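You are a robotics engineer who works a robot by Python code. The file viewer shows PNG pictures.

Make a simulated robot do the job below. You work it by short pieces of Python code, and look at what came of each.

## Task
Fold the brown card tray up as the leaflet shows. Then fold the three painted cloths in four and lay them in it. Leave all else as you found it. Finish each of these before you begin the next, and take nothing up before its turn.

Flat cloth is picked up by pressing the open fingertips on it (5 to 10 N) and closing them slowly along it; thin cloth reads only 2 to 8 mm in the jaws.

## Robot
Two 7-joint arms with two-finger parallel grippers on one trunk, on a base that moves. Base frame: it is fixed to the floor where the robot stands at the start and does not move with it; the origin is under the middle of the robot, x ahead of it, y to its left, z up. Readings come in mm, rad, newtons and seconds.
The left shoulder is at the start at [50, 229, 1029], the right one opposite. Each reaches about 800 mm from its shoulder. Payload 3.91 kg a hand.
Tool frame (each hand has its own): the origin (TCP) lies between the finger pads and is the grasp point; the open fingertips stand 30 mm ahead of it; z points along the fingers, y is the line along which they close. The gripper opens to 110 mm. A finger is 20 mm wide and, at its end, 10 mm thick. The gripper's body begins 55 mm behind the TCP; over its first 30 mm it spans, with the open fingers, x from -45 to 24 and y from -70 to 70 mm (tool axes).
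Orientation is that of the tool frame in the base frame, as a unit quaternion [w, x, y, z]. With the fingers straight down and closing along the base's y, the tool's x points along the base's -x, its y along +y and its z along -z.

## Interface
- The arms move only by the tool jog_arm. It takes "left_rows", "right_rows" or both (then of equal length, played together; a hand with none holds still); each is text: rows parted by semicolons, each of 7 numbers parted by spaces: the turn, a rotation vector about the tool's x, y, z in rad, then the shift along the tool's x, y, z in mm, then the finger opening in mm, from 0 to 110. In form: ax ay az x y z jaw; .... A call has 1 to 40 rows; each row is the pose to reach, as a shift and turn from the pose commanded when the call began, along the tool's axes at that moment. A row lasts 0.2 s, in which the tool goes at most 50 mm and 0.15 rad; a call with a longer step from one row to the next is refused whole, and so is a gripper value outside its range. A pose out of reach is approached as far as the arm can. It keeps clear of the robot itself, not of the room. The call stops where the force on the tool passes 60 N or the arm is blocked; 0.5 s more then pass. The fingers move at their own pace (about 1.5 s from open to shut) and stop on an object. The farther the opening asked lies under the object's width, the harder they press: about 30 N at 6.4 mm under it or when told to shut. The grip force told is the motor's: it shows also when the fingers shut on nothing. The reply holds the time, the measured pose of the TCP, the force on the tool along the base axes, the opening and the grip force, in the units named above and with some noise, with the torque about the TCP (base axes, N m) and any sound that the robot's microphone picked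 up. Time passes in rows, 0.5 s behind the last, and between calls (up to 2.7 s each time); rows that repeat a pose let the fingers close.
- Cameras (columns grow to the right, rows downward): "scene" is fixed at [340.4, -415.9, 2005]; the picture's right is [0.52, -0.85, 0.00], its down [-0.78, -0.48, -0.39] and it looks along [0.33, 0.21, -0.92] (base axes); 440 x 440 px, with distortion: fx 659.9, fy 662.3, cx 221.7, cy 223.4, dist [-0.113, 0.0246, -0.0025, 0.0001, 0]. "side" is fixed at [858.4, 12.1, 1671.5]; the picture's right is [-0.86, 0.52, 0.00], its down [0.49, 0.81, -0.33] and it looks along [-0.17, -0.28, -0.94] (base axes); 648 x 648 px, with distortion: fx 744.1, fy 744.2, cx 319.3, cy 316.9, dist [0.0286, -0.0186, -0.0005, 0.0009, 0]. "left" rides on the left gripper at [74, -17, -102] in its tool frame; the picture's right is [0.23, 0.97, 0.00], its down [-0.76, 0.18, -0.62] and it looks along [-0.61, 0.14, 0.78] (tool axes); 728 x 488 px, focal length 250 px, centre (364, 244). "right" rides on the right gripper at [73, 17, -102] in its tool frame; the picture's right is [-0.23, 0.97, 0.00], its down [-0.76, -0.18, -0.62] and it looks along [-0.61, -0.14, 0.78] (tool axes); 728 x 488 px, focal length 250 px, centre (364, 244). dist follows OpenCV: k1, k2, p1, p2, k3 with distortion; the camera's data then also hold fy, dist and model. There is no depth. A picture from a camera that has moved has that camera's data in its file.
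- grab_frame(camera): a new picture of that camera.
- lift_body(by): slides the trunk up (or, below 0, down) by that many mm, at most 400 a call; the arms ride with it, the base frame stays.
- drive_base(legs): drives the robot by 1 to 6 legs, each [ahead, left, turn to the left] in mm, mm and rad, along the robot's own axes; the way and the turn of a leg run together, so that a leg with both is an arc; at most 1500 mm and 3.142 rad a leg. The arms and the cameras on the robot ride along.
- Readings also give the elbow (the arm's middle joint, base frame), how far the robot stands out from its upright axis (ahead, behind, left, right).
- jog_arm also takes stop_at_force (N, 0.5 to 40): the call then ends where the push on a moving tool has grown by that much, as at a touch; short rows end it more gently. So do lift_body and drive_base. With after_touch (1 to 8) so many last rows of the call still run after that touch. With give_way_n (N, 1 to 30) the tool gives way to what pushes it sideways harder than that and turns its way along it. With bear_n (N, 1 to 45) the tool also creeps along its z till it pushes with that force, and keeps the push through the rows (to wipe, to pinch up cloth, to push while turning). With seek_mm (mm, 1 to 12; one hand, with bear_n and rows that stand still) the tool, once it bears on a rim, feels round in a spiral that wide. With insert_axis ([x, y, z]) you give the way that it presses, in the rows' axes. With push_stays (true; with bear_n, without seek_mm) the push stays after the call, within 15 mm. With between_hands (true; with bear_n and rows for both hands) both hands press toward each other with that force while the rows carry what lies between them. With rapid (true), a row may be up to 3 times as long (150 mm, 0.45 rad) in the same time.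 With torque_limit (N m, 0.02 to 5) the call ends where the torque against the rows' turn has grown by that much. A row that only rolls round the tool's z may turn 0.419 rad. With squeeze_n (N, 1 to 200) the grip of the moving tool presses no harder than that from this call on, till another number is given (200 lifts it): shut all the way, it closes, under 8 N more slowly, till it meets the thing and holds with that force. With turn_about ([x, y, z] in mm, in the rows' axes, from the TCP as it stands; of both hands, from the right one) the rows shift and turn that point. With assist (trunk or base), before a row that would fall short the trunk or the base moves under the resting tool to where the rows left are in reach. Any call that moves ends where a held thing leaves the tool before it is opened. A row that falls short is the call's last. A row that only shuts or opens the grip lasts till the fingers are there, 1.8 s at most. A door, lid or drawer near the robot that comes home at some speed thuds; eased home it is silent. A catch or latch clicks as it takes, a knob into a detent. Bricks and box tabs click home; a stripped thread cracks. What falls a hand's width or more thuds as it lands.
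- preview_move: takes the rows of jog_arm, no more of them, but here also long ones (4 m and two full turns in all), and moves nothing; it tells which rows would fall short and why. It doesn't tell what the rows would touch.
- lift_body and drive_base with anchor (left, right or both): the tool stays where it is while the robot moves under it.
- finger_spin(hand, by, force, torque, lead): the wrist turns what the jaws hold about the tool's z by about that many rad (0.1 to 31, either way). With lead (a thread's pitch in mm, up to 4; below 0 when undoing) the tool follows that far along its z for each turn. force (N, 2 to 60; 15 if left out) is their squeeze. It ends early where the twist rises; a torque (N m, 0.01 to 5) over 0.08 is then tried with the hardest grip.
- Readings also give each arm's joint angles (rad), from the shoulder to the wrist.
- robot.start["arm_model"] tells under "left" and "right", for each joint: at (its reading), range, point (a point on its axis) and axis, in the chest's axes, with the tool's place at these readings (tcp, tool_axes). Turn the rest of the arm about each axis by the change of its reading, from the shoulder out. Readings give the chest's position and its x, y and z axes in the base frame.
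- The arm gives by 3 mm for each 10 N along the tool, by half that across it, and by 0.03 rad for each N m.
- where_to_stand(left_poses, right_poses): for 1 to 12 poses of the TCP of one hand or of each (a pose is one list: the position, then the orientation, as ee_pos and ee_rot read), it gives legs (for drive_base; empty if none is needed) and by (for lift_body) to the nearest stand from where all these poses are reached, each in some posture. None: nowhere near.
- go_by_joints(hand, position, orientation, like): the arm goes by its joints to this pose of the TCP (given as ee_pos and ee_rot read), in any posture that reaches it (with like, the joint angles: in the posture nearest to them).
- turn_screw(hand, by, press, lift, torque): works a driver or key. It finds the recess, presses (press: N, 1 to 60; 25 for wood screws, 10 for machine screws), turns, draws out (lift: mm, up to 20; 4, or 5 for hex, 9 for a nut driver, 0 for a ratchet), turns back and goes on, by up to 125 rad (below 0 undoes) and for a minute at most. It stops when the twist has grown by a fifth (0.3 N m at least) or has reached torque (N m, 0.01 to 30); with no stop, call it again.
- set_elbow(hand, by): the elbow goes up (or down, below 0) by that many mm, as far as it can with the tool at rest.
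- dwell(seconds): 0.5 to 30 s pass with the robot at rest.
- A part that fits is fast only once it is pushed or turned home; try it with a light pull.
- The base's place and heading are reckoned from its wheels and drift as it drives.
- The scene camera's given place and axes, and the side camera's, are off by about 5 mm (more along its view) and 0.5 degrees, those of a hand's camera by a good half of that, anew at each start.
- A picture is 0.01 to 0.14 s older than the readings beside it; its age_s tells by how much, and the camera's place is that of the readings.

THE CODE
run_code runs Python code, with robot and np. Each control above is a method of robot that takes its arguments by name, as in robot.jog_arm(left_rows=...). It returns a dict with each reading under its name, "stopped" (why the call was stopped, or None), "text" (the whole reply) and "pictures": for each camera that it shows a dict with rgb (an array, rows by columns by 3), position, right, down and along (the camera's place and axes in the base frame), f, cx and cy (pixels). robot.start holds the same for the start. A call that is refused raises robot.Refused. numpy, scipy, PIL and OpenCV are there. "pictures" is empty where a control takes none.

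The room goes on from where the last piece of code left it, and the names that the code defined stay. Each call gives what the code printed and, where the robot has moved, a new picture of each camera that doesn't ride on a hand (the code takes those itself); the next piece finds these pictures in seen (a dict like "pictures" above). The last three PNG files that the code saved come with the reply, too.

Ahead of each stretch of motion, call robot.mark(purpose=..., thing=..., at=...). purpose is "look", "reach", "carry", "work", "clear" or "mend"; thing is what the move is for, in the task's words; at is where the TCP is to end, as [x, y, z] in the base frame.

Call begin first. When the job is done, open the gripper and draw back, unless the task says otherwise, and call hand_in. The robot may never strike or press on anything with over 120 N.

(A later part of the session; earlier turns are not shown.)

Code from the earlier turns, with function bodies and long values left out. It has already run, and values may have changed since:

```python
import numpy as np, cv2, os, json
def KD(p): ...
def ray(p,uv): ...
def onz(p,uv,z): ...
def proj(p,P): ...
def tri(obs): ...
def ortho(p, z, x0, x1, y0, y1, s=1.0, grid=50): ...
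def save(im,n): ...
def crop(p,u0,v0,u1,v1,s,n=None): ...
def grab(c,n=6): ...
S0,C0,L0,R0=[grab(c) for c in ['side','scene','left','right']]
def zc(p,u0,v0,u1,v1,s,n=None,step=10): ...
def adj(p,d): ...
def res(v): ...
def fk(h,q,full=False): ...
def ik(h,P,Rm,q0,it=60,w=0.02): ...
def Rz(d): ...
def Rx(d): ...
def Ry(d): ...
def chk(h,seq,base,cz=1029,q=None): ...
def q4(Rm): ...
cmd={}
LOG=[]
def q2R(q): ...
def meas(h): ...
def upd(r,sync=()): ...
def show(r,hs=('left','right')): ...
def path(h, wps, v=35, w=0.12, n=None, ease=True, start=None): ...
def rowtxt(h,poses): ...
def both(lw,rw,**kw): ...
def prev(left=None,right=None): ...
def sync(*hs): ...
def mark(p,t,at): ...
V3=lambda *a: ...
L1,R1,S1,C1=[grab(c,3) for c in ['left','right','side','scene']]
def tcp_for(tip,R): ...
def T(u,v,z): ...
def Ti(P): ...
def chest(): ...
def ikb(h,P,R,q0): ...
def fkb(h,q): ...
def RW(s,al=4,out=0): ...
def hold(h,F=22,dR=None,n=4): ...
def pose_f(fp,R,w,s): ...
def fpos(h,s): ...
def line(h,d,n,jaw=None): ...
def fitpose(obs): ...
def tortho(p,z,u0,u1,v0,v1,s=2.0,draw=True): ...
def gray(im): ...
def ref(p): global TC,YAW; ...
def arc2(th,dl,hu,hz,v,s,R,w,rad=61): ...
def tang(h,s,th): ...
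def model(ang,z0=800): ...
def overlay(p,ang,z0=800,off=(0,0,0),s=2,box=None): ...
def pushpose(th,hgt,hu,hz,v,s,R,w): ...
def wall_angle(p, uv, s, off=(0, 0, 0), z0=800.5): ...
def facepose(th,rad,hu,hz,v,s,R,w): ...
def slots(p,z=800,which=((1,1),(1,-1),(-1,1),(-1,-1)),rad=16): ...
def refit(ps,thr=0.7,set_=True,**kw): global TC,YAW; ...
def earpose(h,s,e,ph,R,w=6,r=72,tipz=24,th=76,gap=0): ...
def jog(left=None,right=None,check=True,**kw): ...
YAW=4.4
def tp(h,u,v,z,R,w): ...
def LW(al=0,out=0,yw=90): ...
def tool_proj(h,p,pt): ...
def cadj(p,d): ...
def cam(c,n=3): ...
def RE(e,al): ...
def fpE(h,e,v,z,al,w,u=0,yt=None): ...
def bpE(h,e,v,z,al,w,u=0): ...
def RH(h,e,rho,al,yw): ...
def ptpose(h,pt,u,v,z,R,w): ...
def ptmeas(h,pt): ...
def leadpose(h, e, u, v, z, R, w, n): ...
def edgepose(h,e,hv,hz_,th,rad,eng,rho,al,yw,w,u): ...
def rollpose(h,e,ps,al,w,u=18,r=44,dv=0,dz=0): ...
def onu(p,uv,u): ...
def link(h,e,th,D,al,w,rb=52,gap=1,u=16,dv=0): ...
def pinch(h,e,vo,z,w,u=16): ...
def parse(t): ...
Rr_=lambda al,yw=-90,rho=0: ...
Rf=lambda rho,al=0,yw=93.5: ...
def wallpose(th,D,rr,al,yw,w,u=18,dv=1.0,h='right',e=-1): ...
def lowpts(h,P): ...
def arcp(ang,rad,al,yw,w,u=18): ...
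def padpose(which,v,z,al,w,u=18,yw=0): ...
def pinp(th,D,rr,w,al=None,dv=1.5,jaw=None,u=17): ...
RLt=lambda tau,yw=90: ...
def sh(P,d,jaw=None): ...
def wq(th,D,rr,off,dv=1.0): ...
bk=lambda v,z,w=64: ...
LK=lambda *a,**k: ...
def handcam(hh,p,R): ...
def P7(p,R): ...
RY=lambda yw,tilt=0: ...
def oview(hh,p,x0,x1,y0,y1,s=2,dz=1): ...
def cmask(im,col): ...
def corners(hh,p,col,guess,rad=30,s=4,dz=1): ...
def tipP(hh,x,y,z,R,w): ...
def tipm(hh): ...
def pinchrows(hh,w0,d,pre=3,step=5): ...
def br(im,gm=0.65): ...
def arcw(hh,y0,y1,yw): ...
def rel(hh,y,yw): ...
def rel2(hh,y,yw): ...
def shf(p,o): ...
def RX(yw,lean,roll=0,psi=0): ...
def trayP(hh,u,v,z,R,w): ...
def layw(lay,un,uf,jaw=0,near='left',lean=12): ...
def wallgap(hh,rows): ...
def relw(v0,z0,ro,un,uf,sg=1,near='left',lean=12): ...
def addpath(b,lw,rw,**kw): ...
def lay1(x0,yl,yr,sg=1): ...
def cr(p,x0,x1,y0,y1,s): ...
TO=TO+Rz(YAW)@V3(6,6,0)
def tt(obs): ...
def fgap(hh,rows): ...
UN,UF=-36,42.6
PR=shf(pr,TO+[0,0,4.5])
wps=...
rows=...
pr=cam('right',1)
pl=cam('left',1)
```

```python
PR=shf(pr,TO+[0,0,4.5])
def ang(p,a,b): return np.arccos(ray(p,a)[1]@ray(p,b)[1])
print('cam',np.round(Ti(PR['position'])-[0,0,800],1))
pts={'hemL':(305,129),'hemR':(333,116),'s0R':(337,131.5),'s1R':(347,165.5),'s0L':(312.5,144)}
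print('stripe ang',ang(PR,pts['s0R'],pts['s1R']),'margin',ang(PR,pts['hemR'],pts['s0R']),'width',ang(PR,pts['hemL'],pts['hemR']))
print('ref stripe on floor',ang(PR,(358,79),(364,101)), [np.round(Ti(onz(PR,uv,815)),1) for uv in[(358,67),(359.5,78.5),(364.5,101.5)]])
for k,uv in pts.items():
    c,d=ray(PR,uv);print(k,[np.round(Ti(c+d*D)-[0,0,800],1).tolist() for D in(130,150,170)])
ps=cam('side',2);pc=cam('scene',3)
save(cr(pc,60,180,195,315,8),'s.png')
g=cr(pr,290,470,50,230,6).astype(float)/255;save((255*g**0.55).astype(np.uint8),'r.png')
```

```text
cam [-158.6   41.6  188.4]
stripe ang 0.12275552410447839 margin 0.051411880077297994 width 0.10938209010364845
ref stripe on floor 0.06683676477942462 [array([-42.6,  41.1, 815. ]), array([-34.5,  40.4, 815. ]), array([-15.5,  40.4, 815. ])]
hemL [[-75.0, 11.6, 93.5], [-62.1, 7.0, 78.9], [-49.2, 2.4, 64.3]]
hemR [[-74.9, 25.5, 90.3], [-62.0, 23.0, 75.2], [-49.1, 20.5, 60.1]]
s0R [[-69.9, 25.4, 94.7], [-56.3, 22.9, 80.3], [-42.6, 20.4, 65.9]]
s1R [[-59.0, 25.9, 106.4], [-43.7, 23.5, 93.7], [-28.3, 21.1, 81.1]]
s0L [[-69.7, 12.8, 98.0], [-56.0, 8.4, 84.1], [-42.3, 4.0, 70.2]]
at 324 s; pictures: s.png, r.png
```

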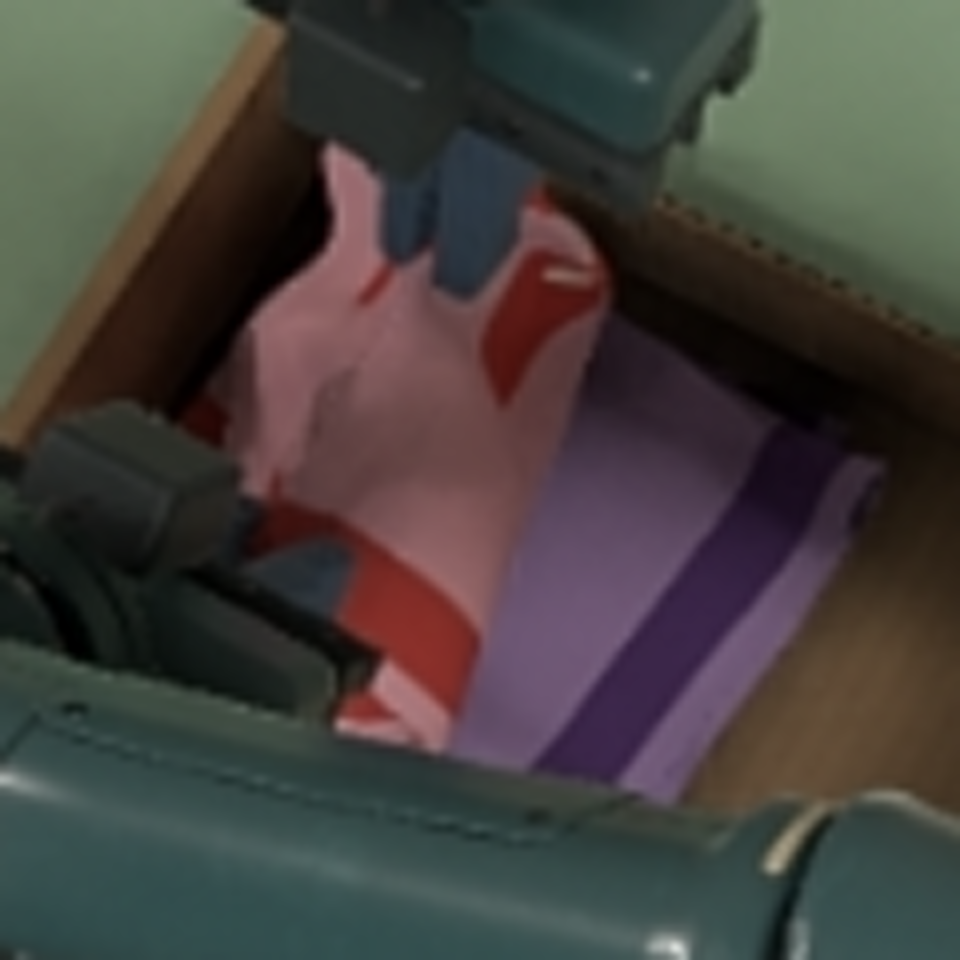

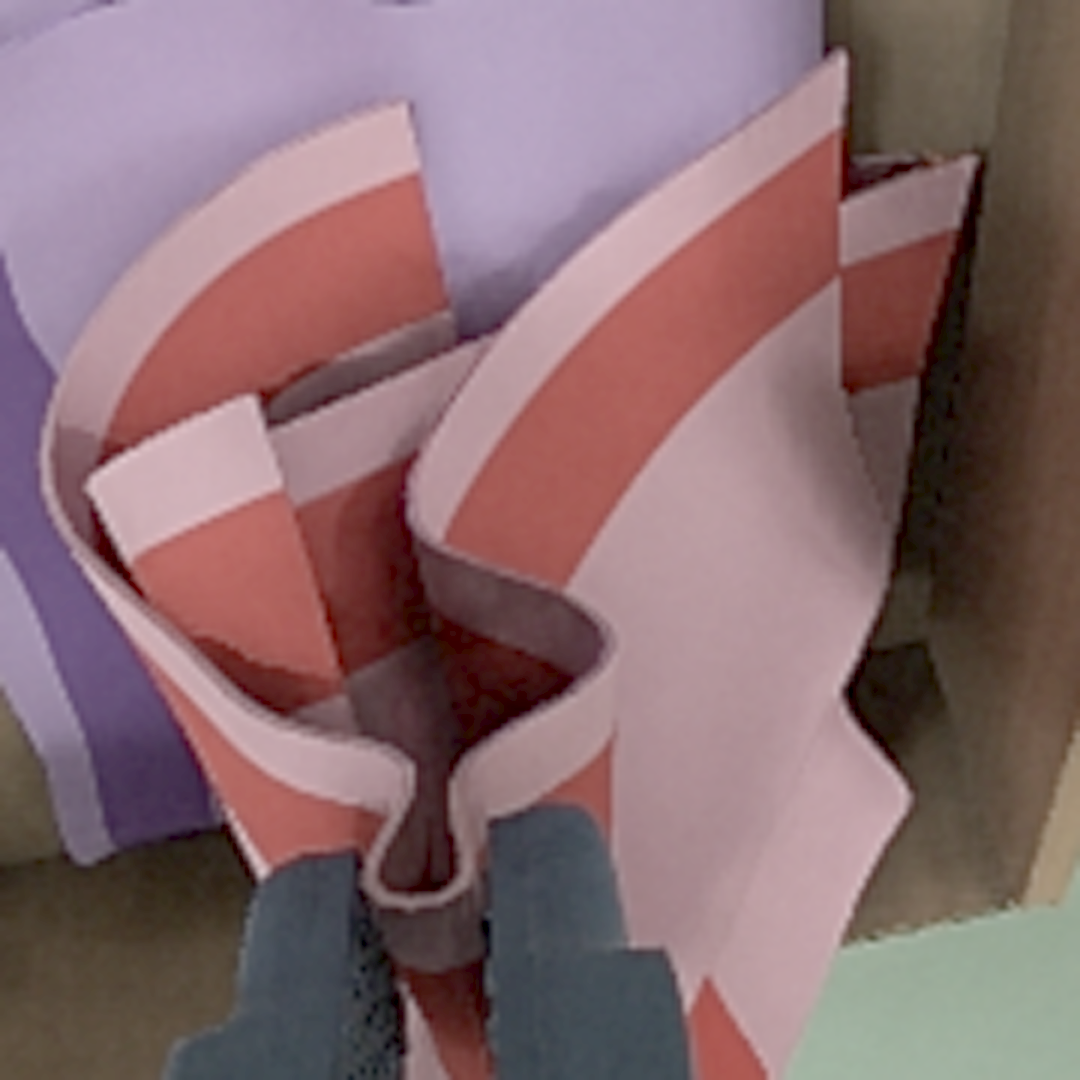

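```python
def nearpose(vv,zf,a,ln,j,rad=78.6,adv=0):
    a_=np.radians(a);l_=np.radians(ln)
    return trayP('right',UF-rad*np.cos(a_)+adv*np.sin(l_),vv,zf-rad*np.sin(a_)-adv*np.cos(l_),RX(0,ln,0,YAW),j)
def farpose(vv,zf,ln=15,j=0): return trayP('left',UF,vv,zf,RX(180,-ln,0,YAW),j)
lw=[farpose(50,180),farpose(62,240)];rw=[nearpose(50,180,22,35,0),nearpose(62,240,36,49,0)]
b=both(lw,rw,v=20,w=0.09)
mark('mend','pink cloth',rw[-1][0])
r=jog(**b)
```

```text
t=325.5 stop=None ["left joints allow a turn about the tool's z of: [4.014, -2.269]", "right joints allow a turn about the tool's z of: [4.363, -1.745]", 'stops so far: 1, the hardest at 68 N']
  left p=[624.3, 25.3, 1069.3] F=[-3.0, -0.1, -2.1] T=[0.04, -0.11, -0.04] w=3.4 g=30.1 q=[2.1, 0.26, -1.72, 1.16, -0.87, 1.92, 1.03]
  right p=[532.1, 17.7, 1019.4] F=[1.9, -0.3, 2.6] T=[0.08, -0.01, -0.02] w=10.9 g=23.8 q=[2.18, 0.07, -1.6, 2.06, -1.83, 1.61, -1.2]
at 326 s; pictures: scene, side
```

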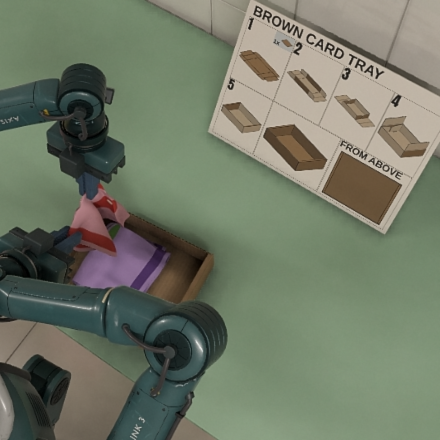

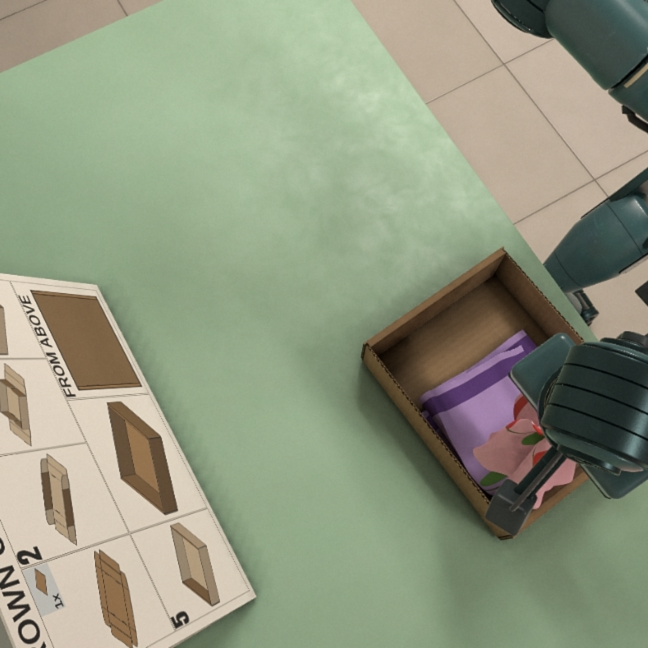

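```python
pr=cam('right',1);pl=cam('left',1);pc=cam('scene',3)
def gam(im,g=0.65): return (255*(im/255.)**g).astype(np.uint8)
save(gam(cr(pr,270,470,60,290,5)),'r.png');save(gam(cr(pl,240,480,0,240,4)),'l.png');save(gam(cr(pc,30,190,160,320,6)),'s.png')
```

```text
at 327 s; pictures: r.png, l.png, s.png
```

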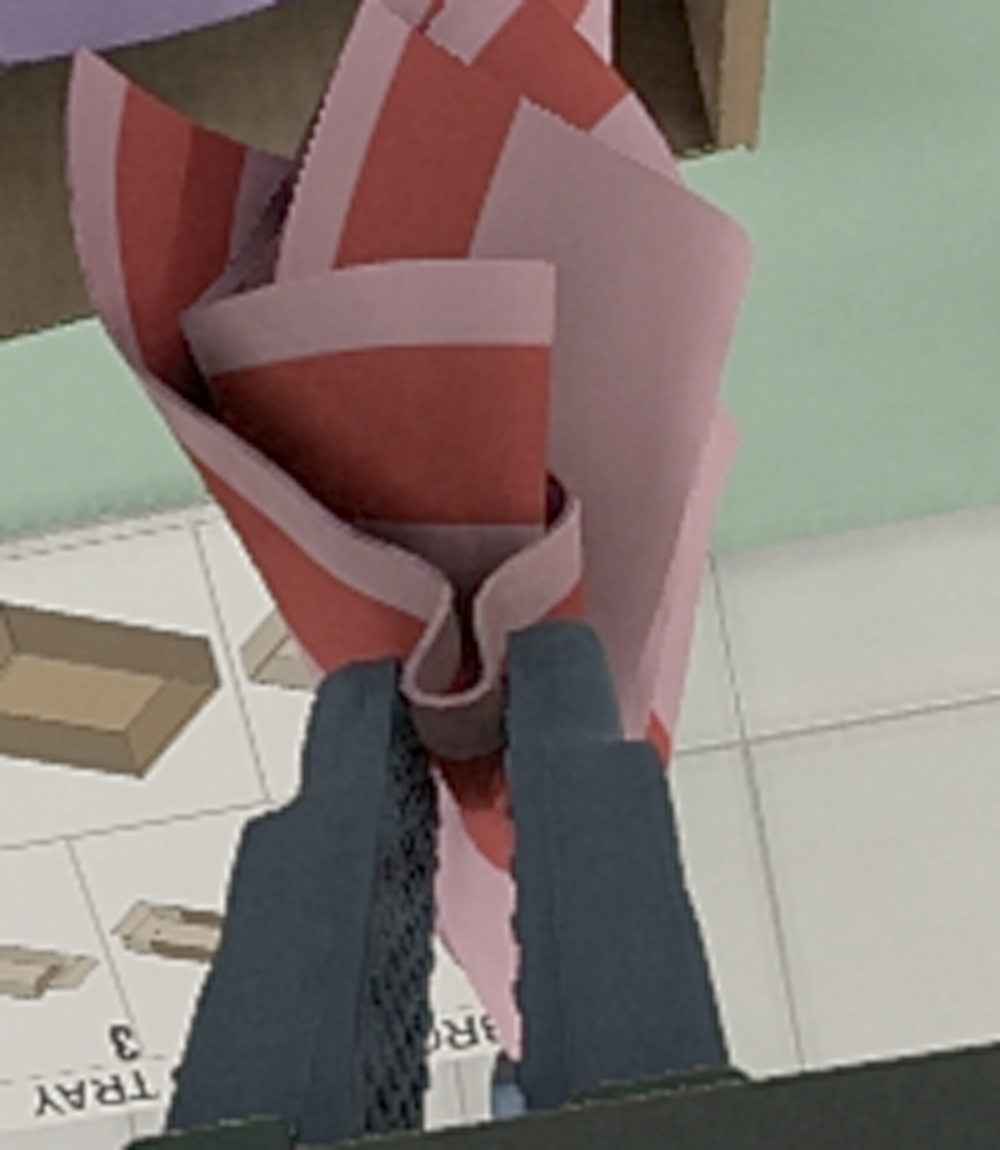

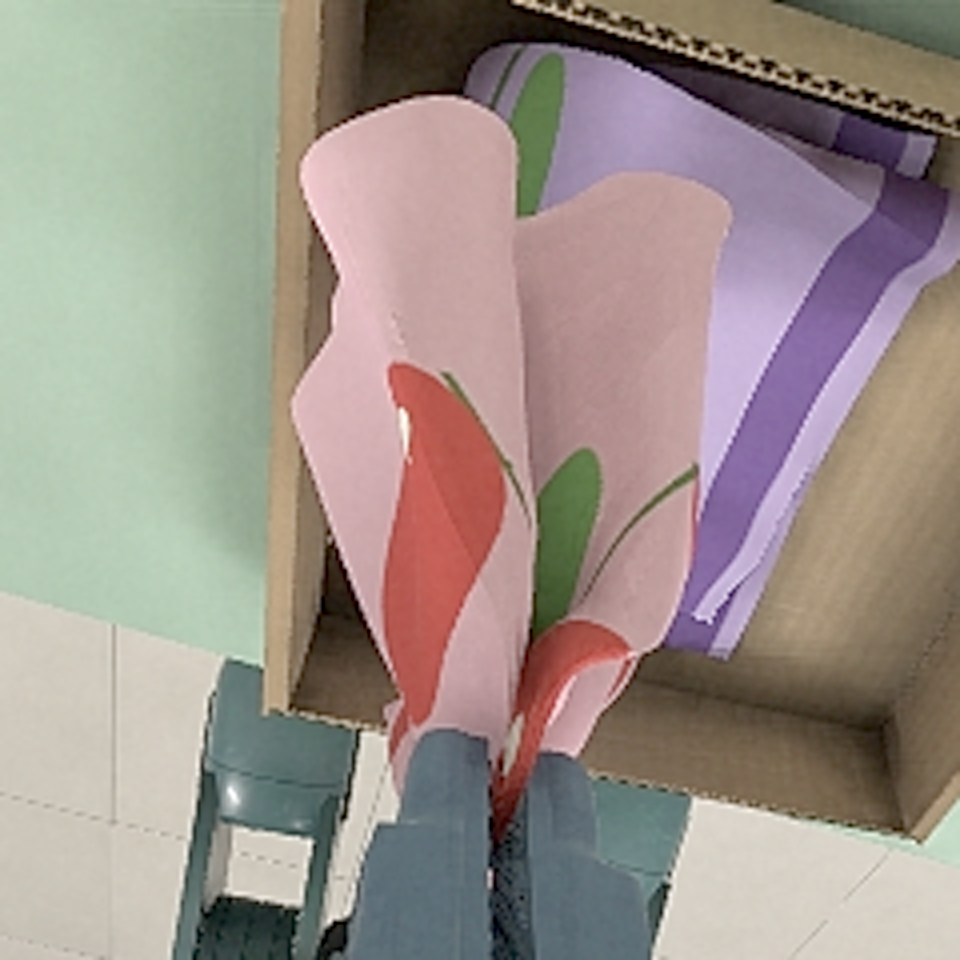

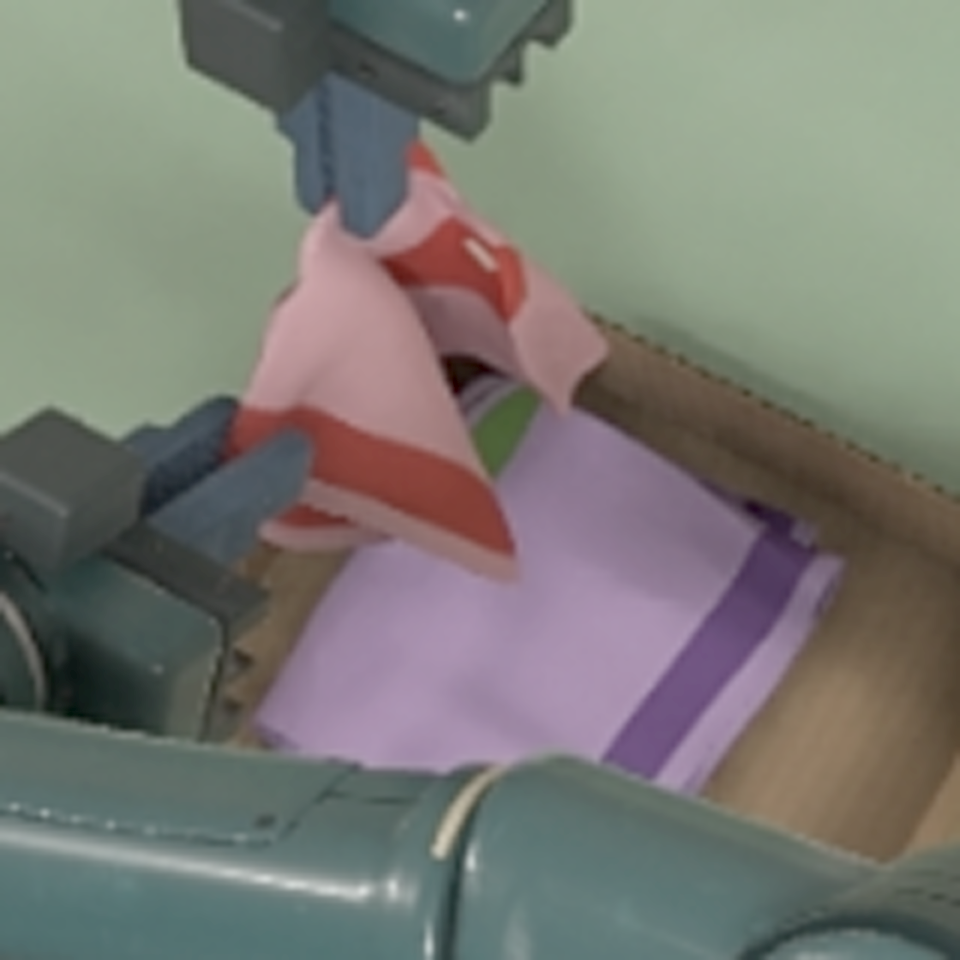

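```python
wps=[nearpose(59,240,36,49,24,adv=0),nearpose(56,240,36,49,48,adv=6),nearpose(56,240,37,49,52,adv=24)]
mark('mend','pink cloth',wps[-1][0])
r=jog(right=path('right',wps,v=12))
pr=cam('right',1);pl=cam('left',1);pc=cam('scene',1)
save(gam(cr(pr,250,490,40,290,4)),'r.png');save(gam(cr(pl,240,480,0,240,4)),'l.png');save(gam(cr(pc,30,190,160,320,6)),'s.png')
```

```text
t=328.9 stop=None ["right joints allow a turn about the tool's z of: [4.363, -1.745]", 'stops so far: 1, the hardest at 68 N']
  right p=[550.6, 13.1, 1000.6] F=[-0.4, -0.3, 0.7] T=[0.05, 0.05, 0.0] w=52.4 g=0.0 q=[2.14, 0.09, -1.66, 2.06, -1.89, 1.57, -1.2]
at 330 s; pictures: scene, side, r.png, l.png, s.png
```

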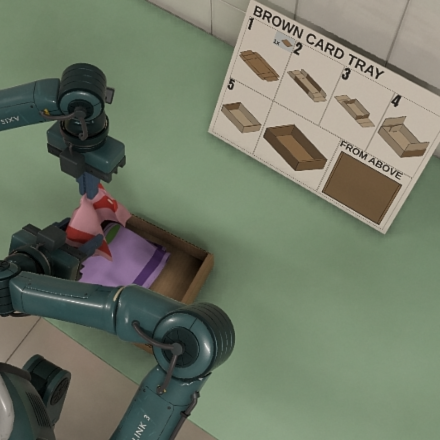

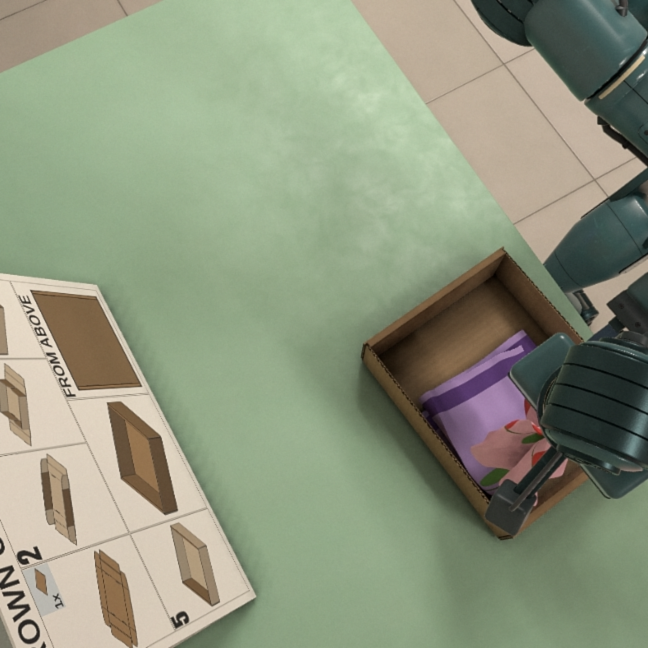

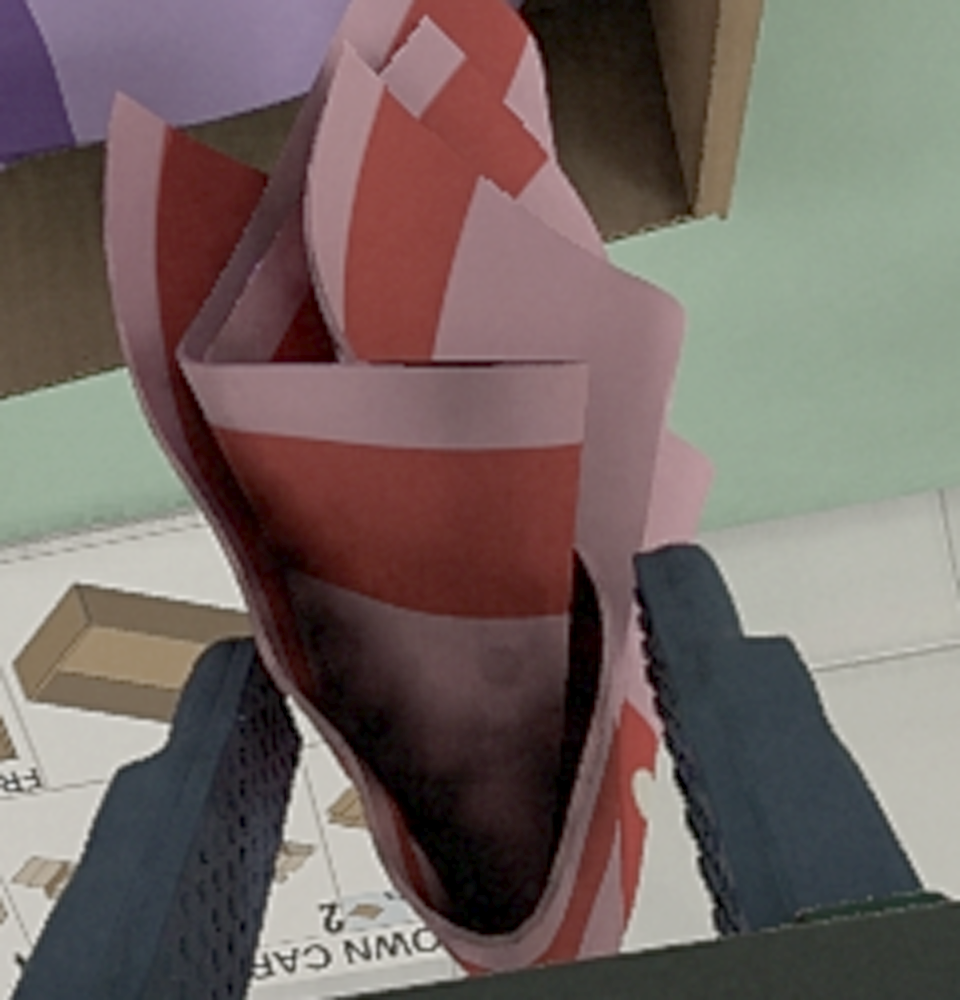

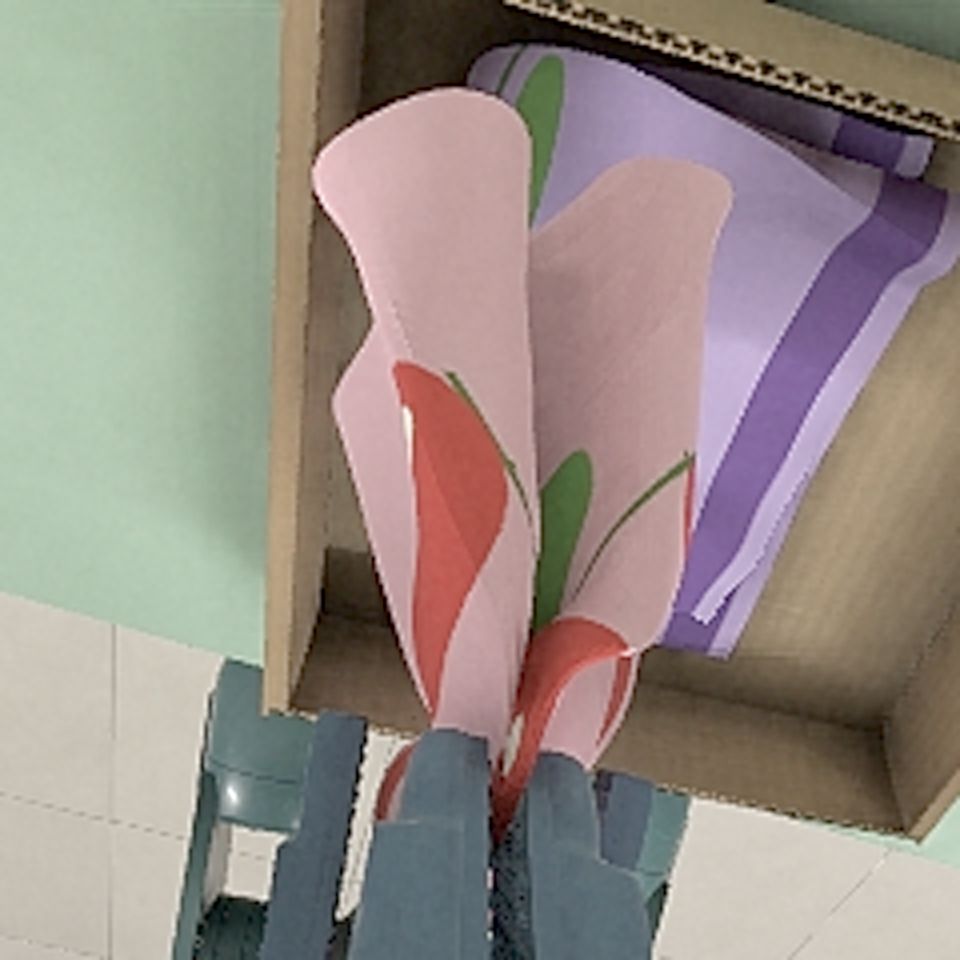

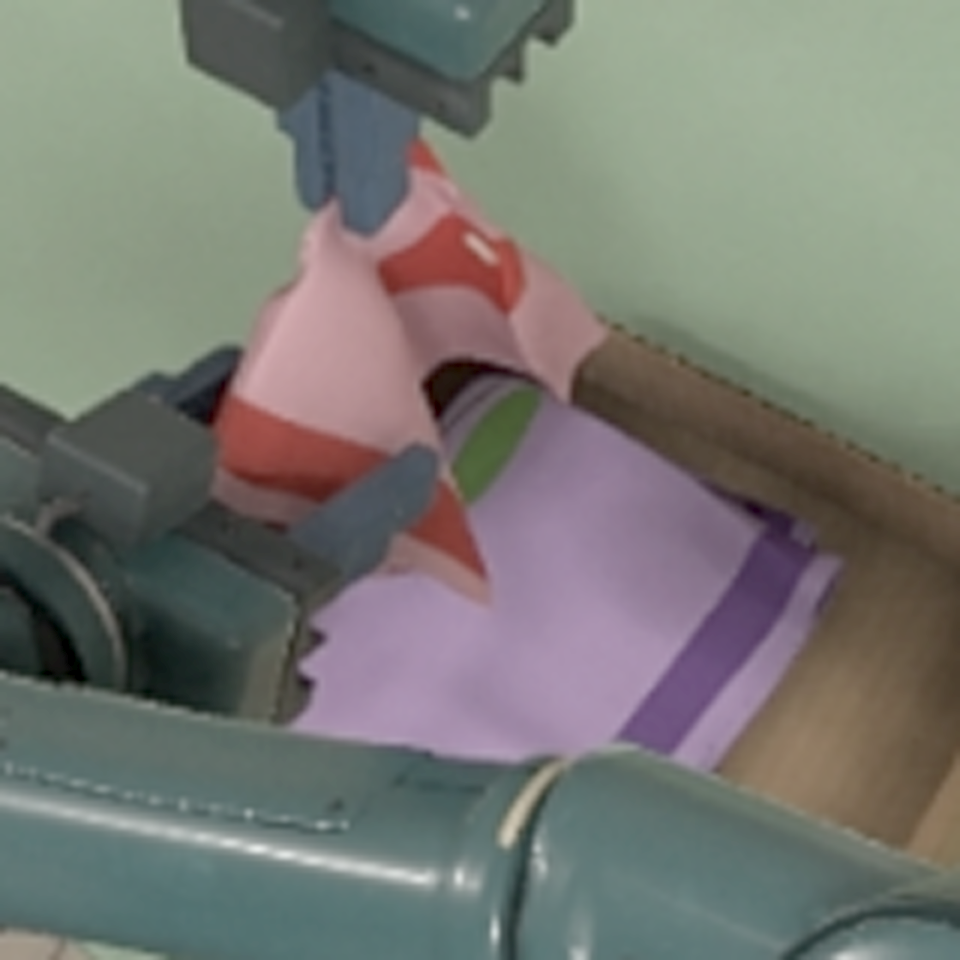

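```python
PR=shf(pr,TO+[0,0,4.5])
def TT(X): q=Ti(X);q[2]-=800;return q
def pt(p,uv,D): c,d=ray(p,uv);return TT(c+d*D)
z4=lambda x,y:(x/4+250,y/4+40)
print('stripe',19/ang(PR,z4(582,445),z4(572,615)),'margin',8/ang(PR,z4(587,365),z4(582,445)))
for k,xy in dict(crease_hem=(587,365),crease_s1=(572,615),left_hem=(185,355),left_s1=(285,570),Aapex=(490,940)).items(): print(k,np.round(pt(PR,z4(*xy),120),1),np.round(pt(PR,z4(*xy),105),1))
print('far',np.round(Ti(tipm('left')-TO),1),'near',np.round(Ti(tipm('right')-TO),1))
def toolR(x,z):
    z=np.array(z,float);z/=np.linalg.norm(z);x=np.array(x,float);x-=z*(x@z);x/=np.linalg.norm(x);return Rz(YAW)@np.c_[x,np.cross(z,x),z]
PSI=70;FG=V3(85,62,280)
r_=Rz(PSI)@V3(-0.4,0,-0.92);h_=Rz(PSI)@V3(0,1,0);n_=Rz(PSI)@V3(-0.92,0,0.4)
K=FG+Rz(PSI)@V3(-86,18,-87)
for rho,be in((55,15),(65,15),(65,0)):
    zt=-(np.sin(np.radians(rho))*h_+np.cos(np.radians(rho))*n_);zt=zt*np.cos(np.radians(be))+r_*np.sin(np.radians(be))
    Rn=toolR(r_,zt);G=K+zt*12
    p0,R0_,_=cmd['right']
    rw=[(p0-R0_[:,2]*75,R0_,52),trayP('right',*(G-zt*60),Rn,40),trayP('right',*G,Rn,30)]
    lw=[cmd['left'],trayP('left',*FG,RX(180,-15,0,YAW+PSI),0),trayP('left',*FG,RX(180,-15,0,YAW+PSI),0)]
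    b=both(lw,rw,v=40,w=0.14)
    print(rho,be,np.round(zt,2),np.round(G),len(b['left']),robot.preview_move(left_rows=rowtxt('left',b['left']),right_rows=rowtxt('right',b['right']))['text'][:300])
```

```text
stripe 121.94104762380383 margin 117.78199820747163
crease_hem [-37.9  78.5 155.1] [-51.4  77.7 161.5]
crease_s1 [-29.1  72.3 179.6] [-43.7  72.2 183. ]
left_hem [-47.   37.1 148.2] [-59.4  41.4 155.5]
left_s1 [-36.1  41.  169.4] [-49.9  44.9 174. ]
Aapex [-27.4  56.  215.5] [-42.2  58.  214.4]
far [ 42.2  62.7 242.3] near [ -2.   56.4 178.9]
55 15 [ 0.88  0.11 -0.46] [ 49. -11. 187.] 10 every row is in reach
65 15 [ 0.92 -0.04 -0.4 ] [ 50. -13. 188.] 10 every row is in reach
65 0 [ 0.98  0.06 -0.17] [ 50. -12. 191.] 10 every row is in reach
at 330 s; pictures: scene, side
```

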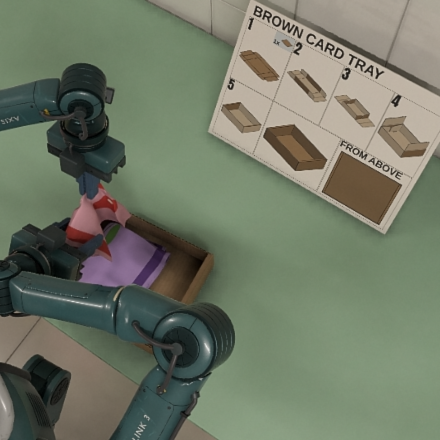

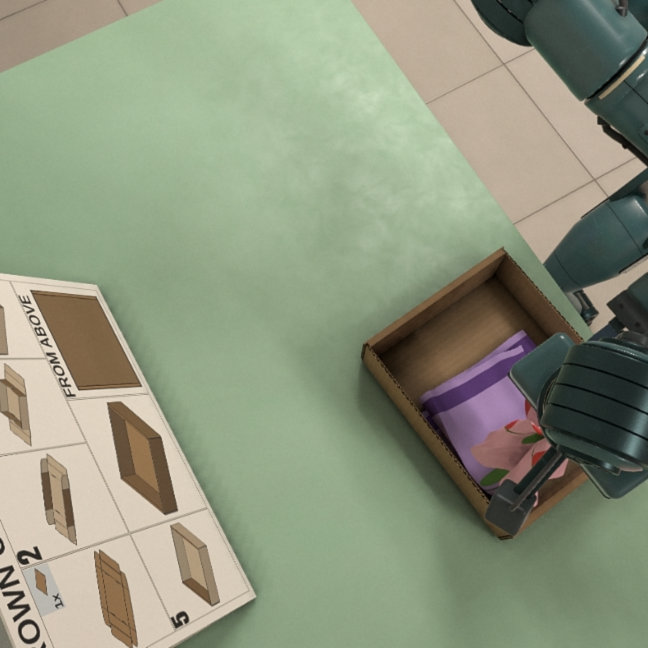

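```python
PSI=80;FG=V3(85,62,280)
r_=Rz(PSI)@V3(-0.33,0.2,-0.92);h_=Rz(PSI)@V3(0.21,0.96,0.16)
K=FG+Rz(PSI)@V3(-78,14,-82)
zt=Rz(10)@V3(np.sin(np.radians(66)),0,-np.cos(np.radians(66)));Rn=toolR(r_,zt);G=K+zt*12
print(np.round(K),np.round(h_,2),np.round(Rn,2), 'angle of hairpin to finger plane',np.degrees(np.arcsin((Rz(YAW)@h_)@Rn[:,1])))
p0,R0_,_=cmd['right']
rw=[(p0-R0_[:,2]*55,R0_,56),trayP('right',*(G-zt*95+[0,25,0]),toolR(V3(-.6,0,-.8),V3(.83,.05,-.55)),48),trayP('right',*(G-zt*70),Rn,36)]
lw=[trayP('left',75,62,250,RX(180,-15,0,YAW),0),trayP('left',83,62,272,RX(180,-15,0,YAW+35),0),trayP('left',*FG,RX(180,-15,0,YAW+PSI),0)]
b=both(lw[:1],rw[:1],v=22,w=0.12);b=addpath(b,lw[1:],rw[1:],v=22,w=0.13)
mark('mend','pink cloth',rw[-1][0])
r=jog(**b)
```

```text
[ 58. -12. 198.] [-0.91  0.37  0.16] [[-0.32 -0.34  0.89]
 [-0.33  0.92  0.23]
 [-0.89 -0.22 -0.41]] angle of hairpin to finger plane 33.81344483457241
t=333.8 stop=None ["left joints allow a turn about the tool's z of: [5.411, -1.047]", "right joints allow a turn about the tool's z of: [5.061, -1.92]", 'stops so far: 1, the hardest at 68 N']
  left p=[659.9, 36.0, 1110.0] F=[-0.1, 0.0, -0.5] T=[0.0, 0.0, -0.04] w=3.4 g=30.3 q=[2.3, 0.34, -1.95, 1.18, -0.7, 1.59, 2.24]
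  right p=[559.4, -68.7, 1038.3] F=[-0.6, 0.1, 0.8] T=[0.03, 0.1, -0.02] w=36.4 g=0.0 q=[2.21, 0.46, -1.73, 2.42, -2.23, 1.47, -1.52]
at 334 s; pictures: scene, side
```

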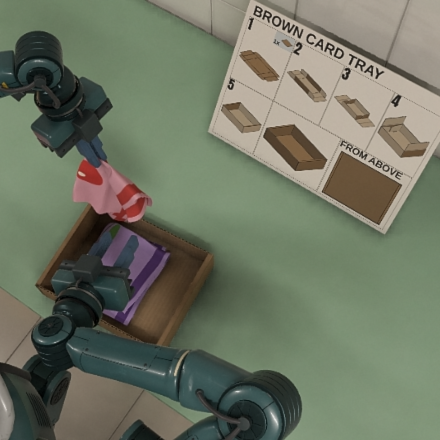

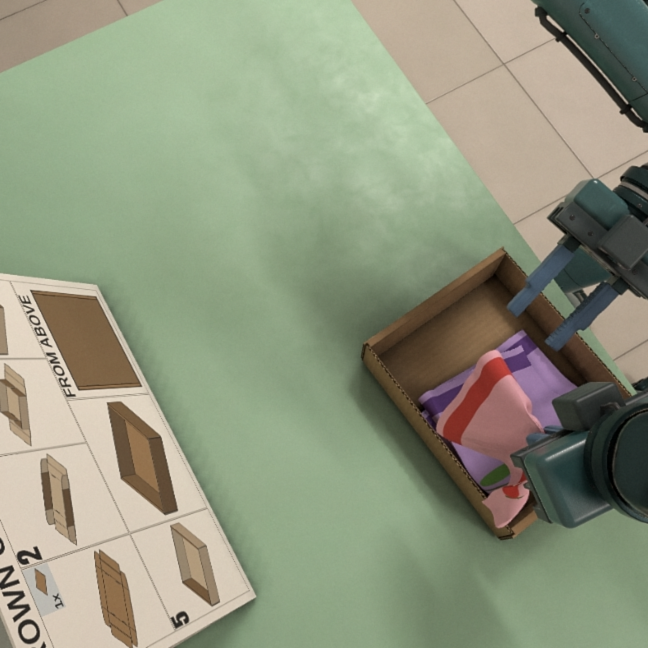

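```python
for i in range(2): pr=cam('right',2)
pr=cam('right',1);pl=cam('left',1);pc=cam('scene',2);ps=cam('side',2)
save(gam(cr(pr,220,520,60,310,4)),'r.png');save(gam(cr(pl,240,480,0,240,4)),'l.png');save(np.hstack([gam(cr(pc,60,200,130,270,6)),gam(cr(ps,420,560,380,520,6))]),'s.png')
```

```text
at 335 s; pictures: r.png, l.png, s.png
```

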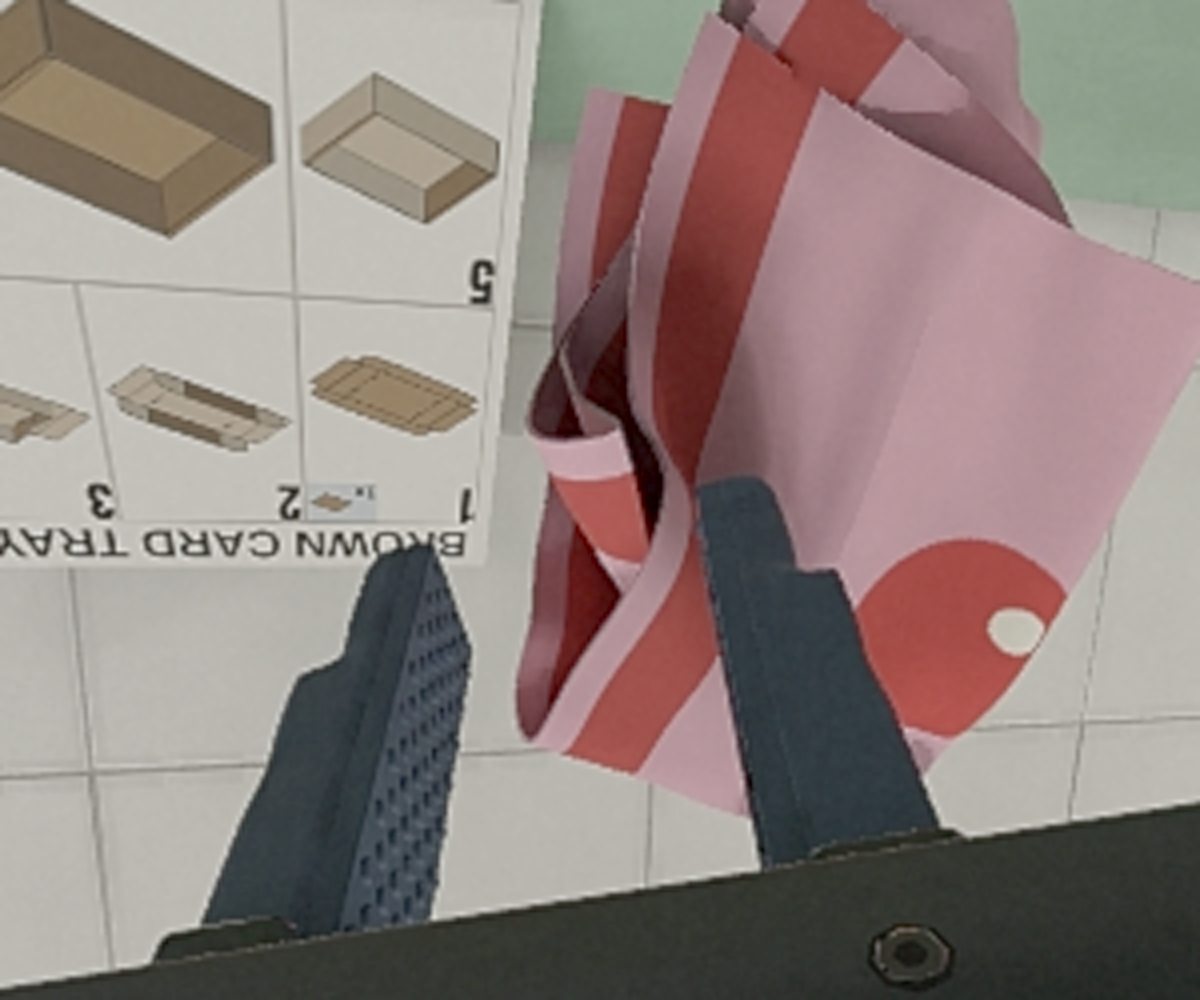

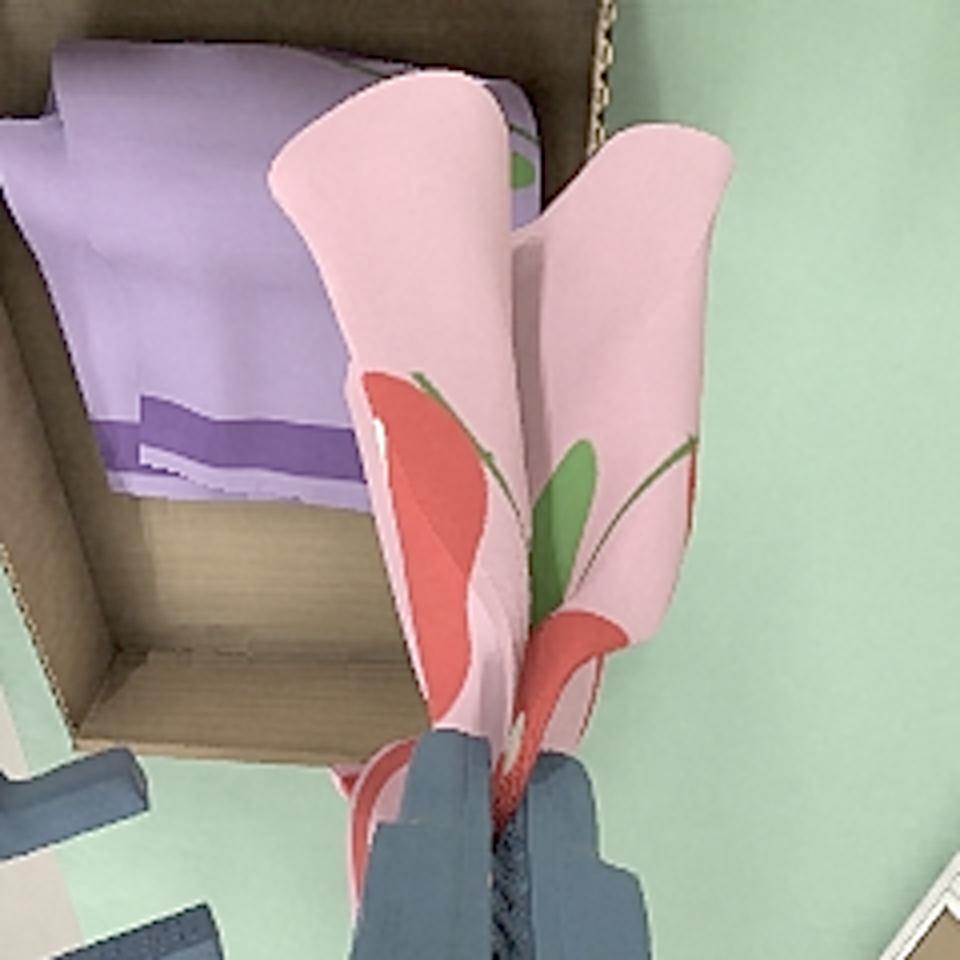

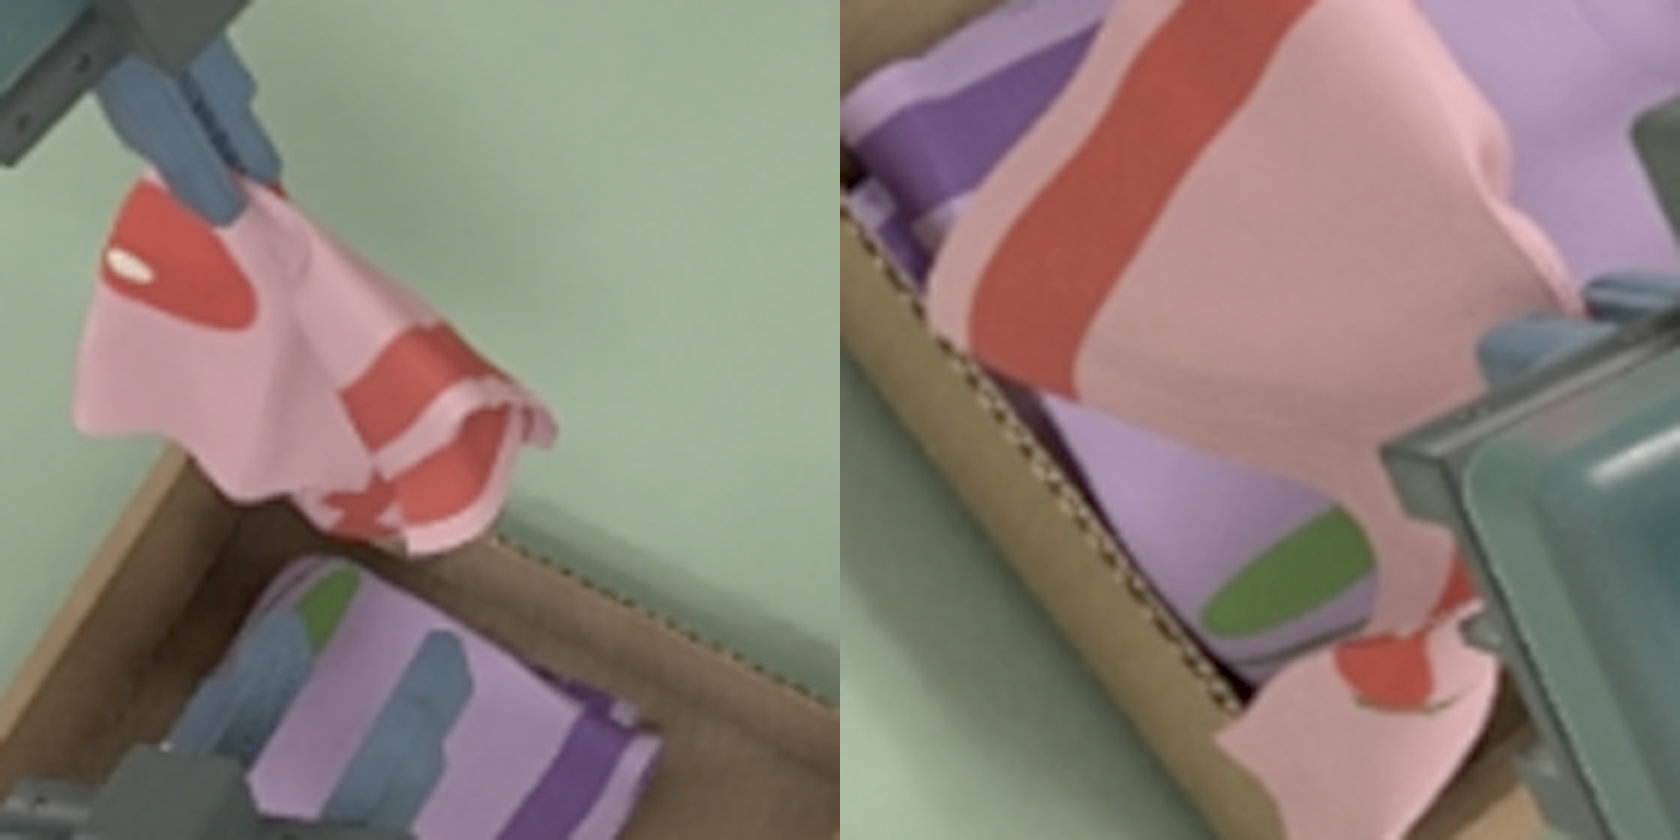

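```python
PL=shf(pl,TO+[0,0,1]);PR=shf(pr,TO+[0,0,4.5])
z4=lambda x,y:(x/4+220,y/4+60);zs=lambda x,y:(x/6+60,y/6+130)
print('crease hem',tt([(PR,z4(620,432)),(pc,zs(408,555))]),tt([(PR,z4(620,432)),(PL,(323,192))]),tt([(pc,zs(408,555)),(PL,(323,192))]))
print('crease s0',tt([(PR,z4(631,474)),(pc,zs(405,527))]),'s1',tt([(PR,z4(645,560)),(pc,zs(396,485))]))
print('flat mid',tt([(PR,z4(550,440)),(pc,zs(490,520))]),'turn',tt([(PR,z4(530,425)),(pc,zs(520,440))]))
print('A apex',tt([(PR,z4(530,740)),(pc,zs(490,380))]),tt([(PR,z4(530,740)),(ps,(494,350))]))
print('A+ edge',tt([(PR,z4(665,480)),(pc,zs(383,478))]))
# fingertips seen by scene as a check
p,R=meas('right')
for s in(-1,1):
    X=p+R@V3(0,s*23,30);print('tip',np.round(Ti(X-TO)-[0,0,804.5],1))
print(tt([(PR,z4(740,490)),(pc,zs(285,612))]),tt([(PR,z4(425,570)),(pc,zs(445,640))]))
print('stripe D',19/ang(PR,z4(631,474),z4(645,560)))
save(gam(cr(pr,330,420,120,260,9)),'r.png');save(gam(cr(pc,100,165,175,235,14)),'s.png')
```

```text
crease hem (array([ 42.6,  -6.8, 199.3]), [1.5, 1.5]) (array([ 42.8,  -7. , 197.9]), [1.6, 1.6]) (array([ 42.8,  -4.8, 198. ]), [0.0, 0.0])
crease s0 (array([ 47.2,  -3.8, 206.4]), [1.2, 1.2]) s1 (array([ 5.170e+01, -1.000e-01,  2.224e+02]), [0.6, 0.6])
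flat mid (array([ 62. , -19. , 199.6]), [1.1, 1.1]) turn (array([ 88.1, -16.4, 196.5]), [2.1, 2.1])
A apex (array([ 75.8, -20.3, 264. ]), [0.5, 0.5]) (array([ 61.3, -20.1, 260.2]), [1.6, 1.6])
A+ edge (array([ 56.9,   7. , 207.8]), [2.8, 2.8])
tip [ 11.  -42.6 226.7]
tip [ -1.    0.6 216.4]
(array([ 10.3,   8. , 209.4]), [4.5, 4.5]) (array([ 18.7, -39.6, 222.5]), [4.7, 4.7])
stripe D 228.5797600743299
at 335 s; pictures: r.png, s.png
```

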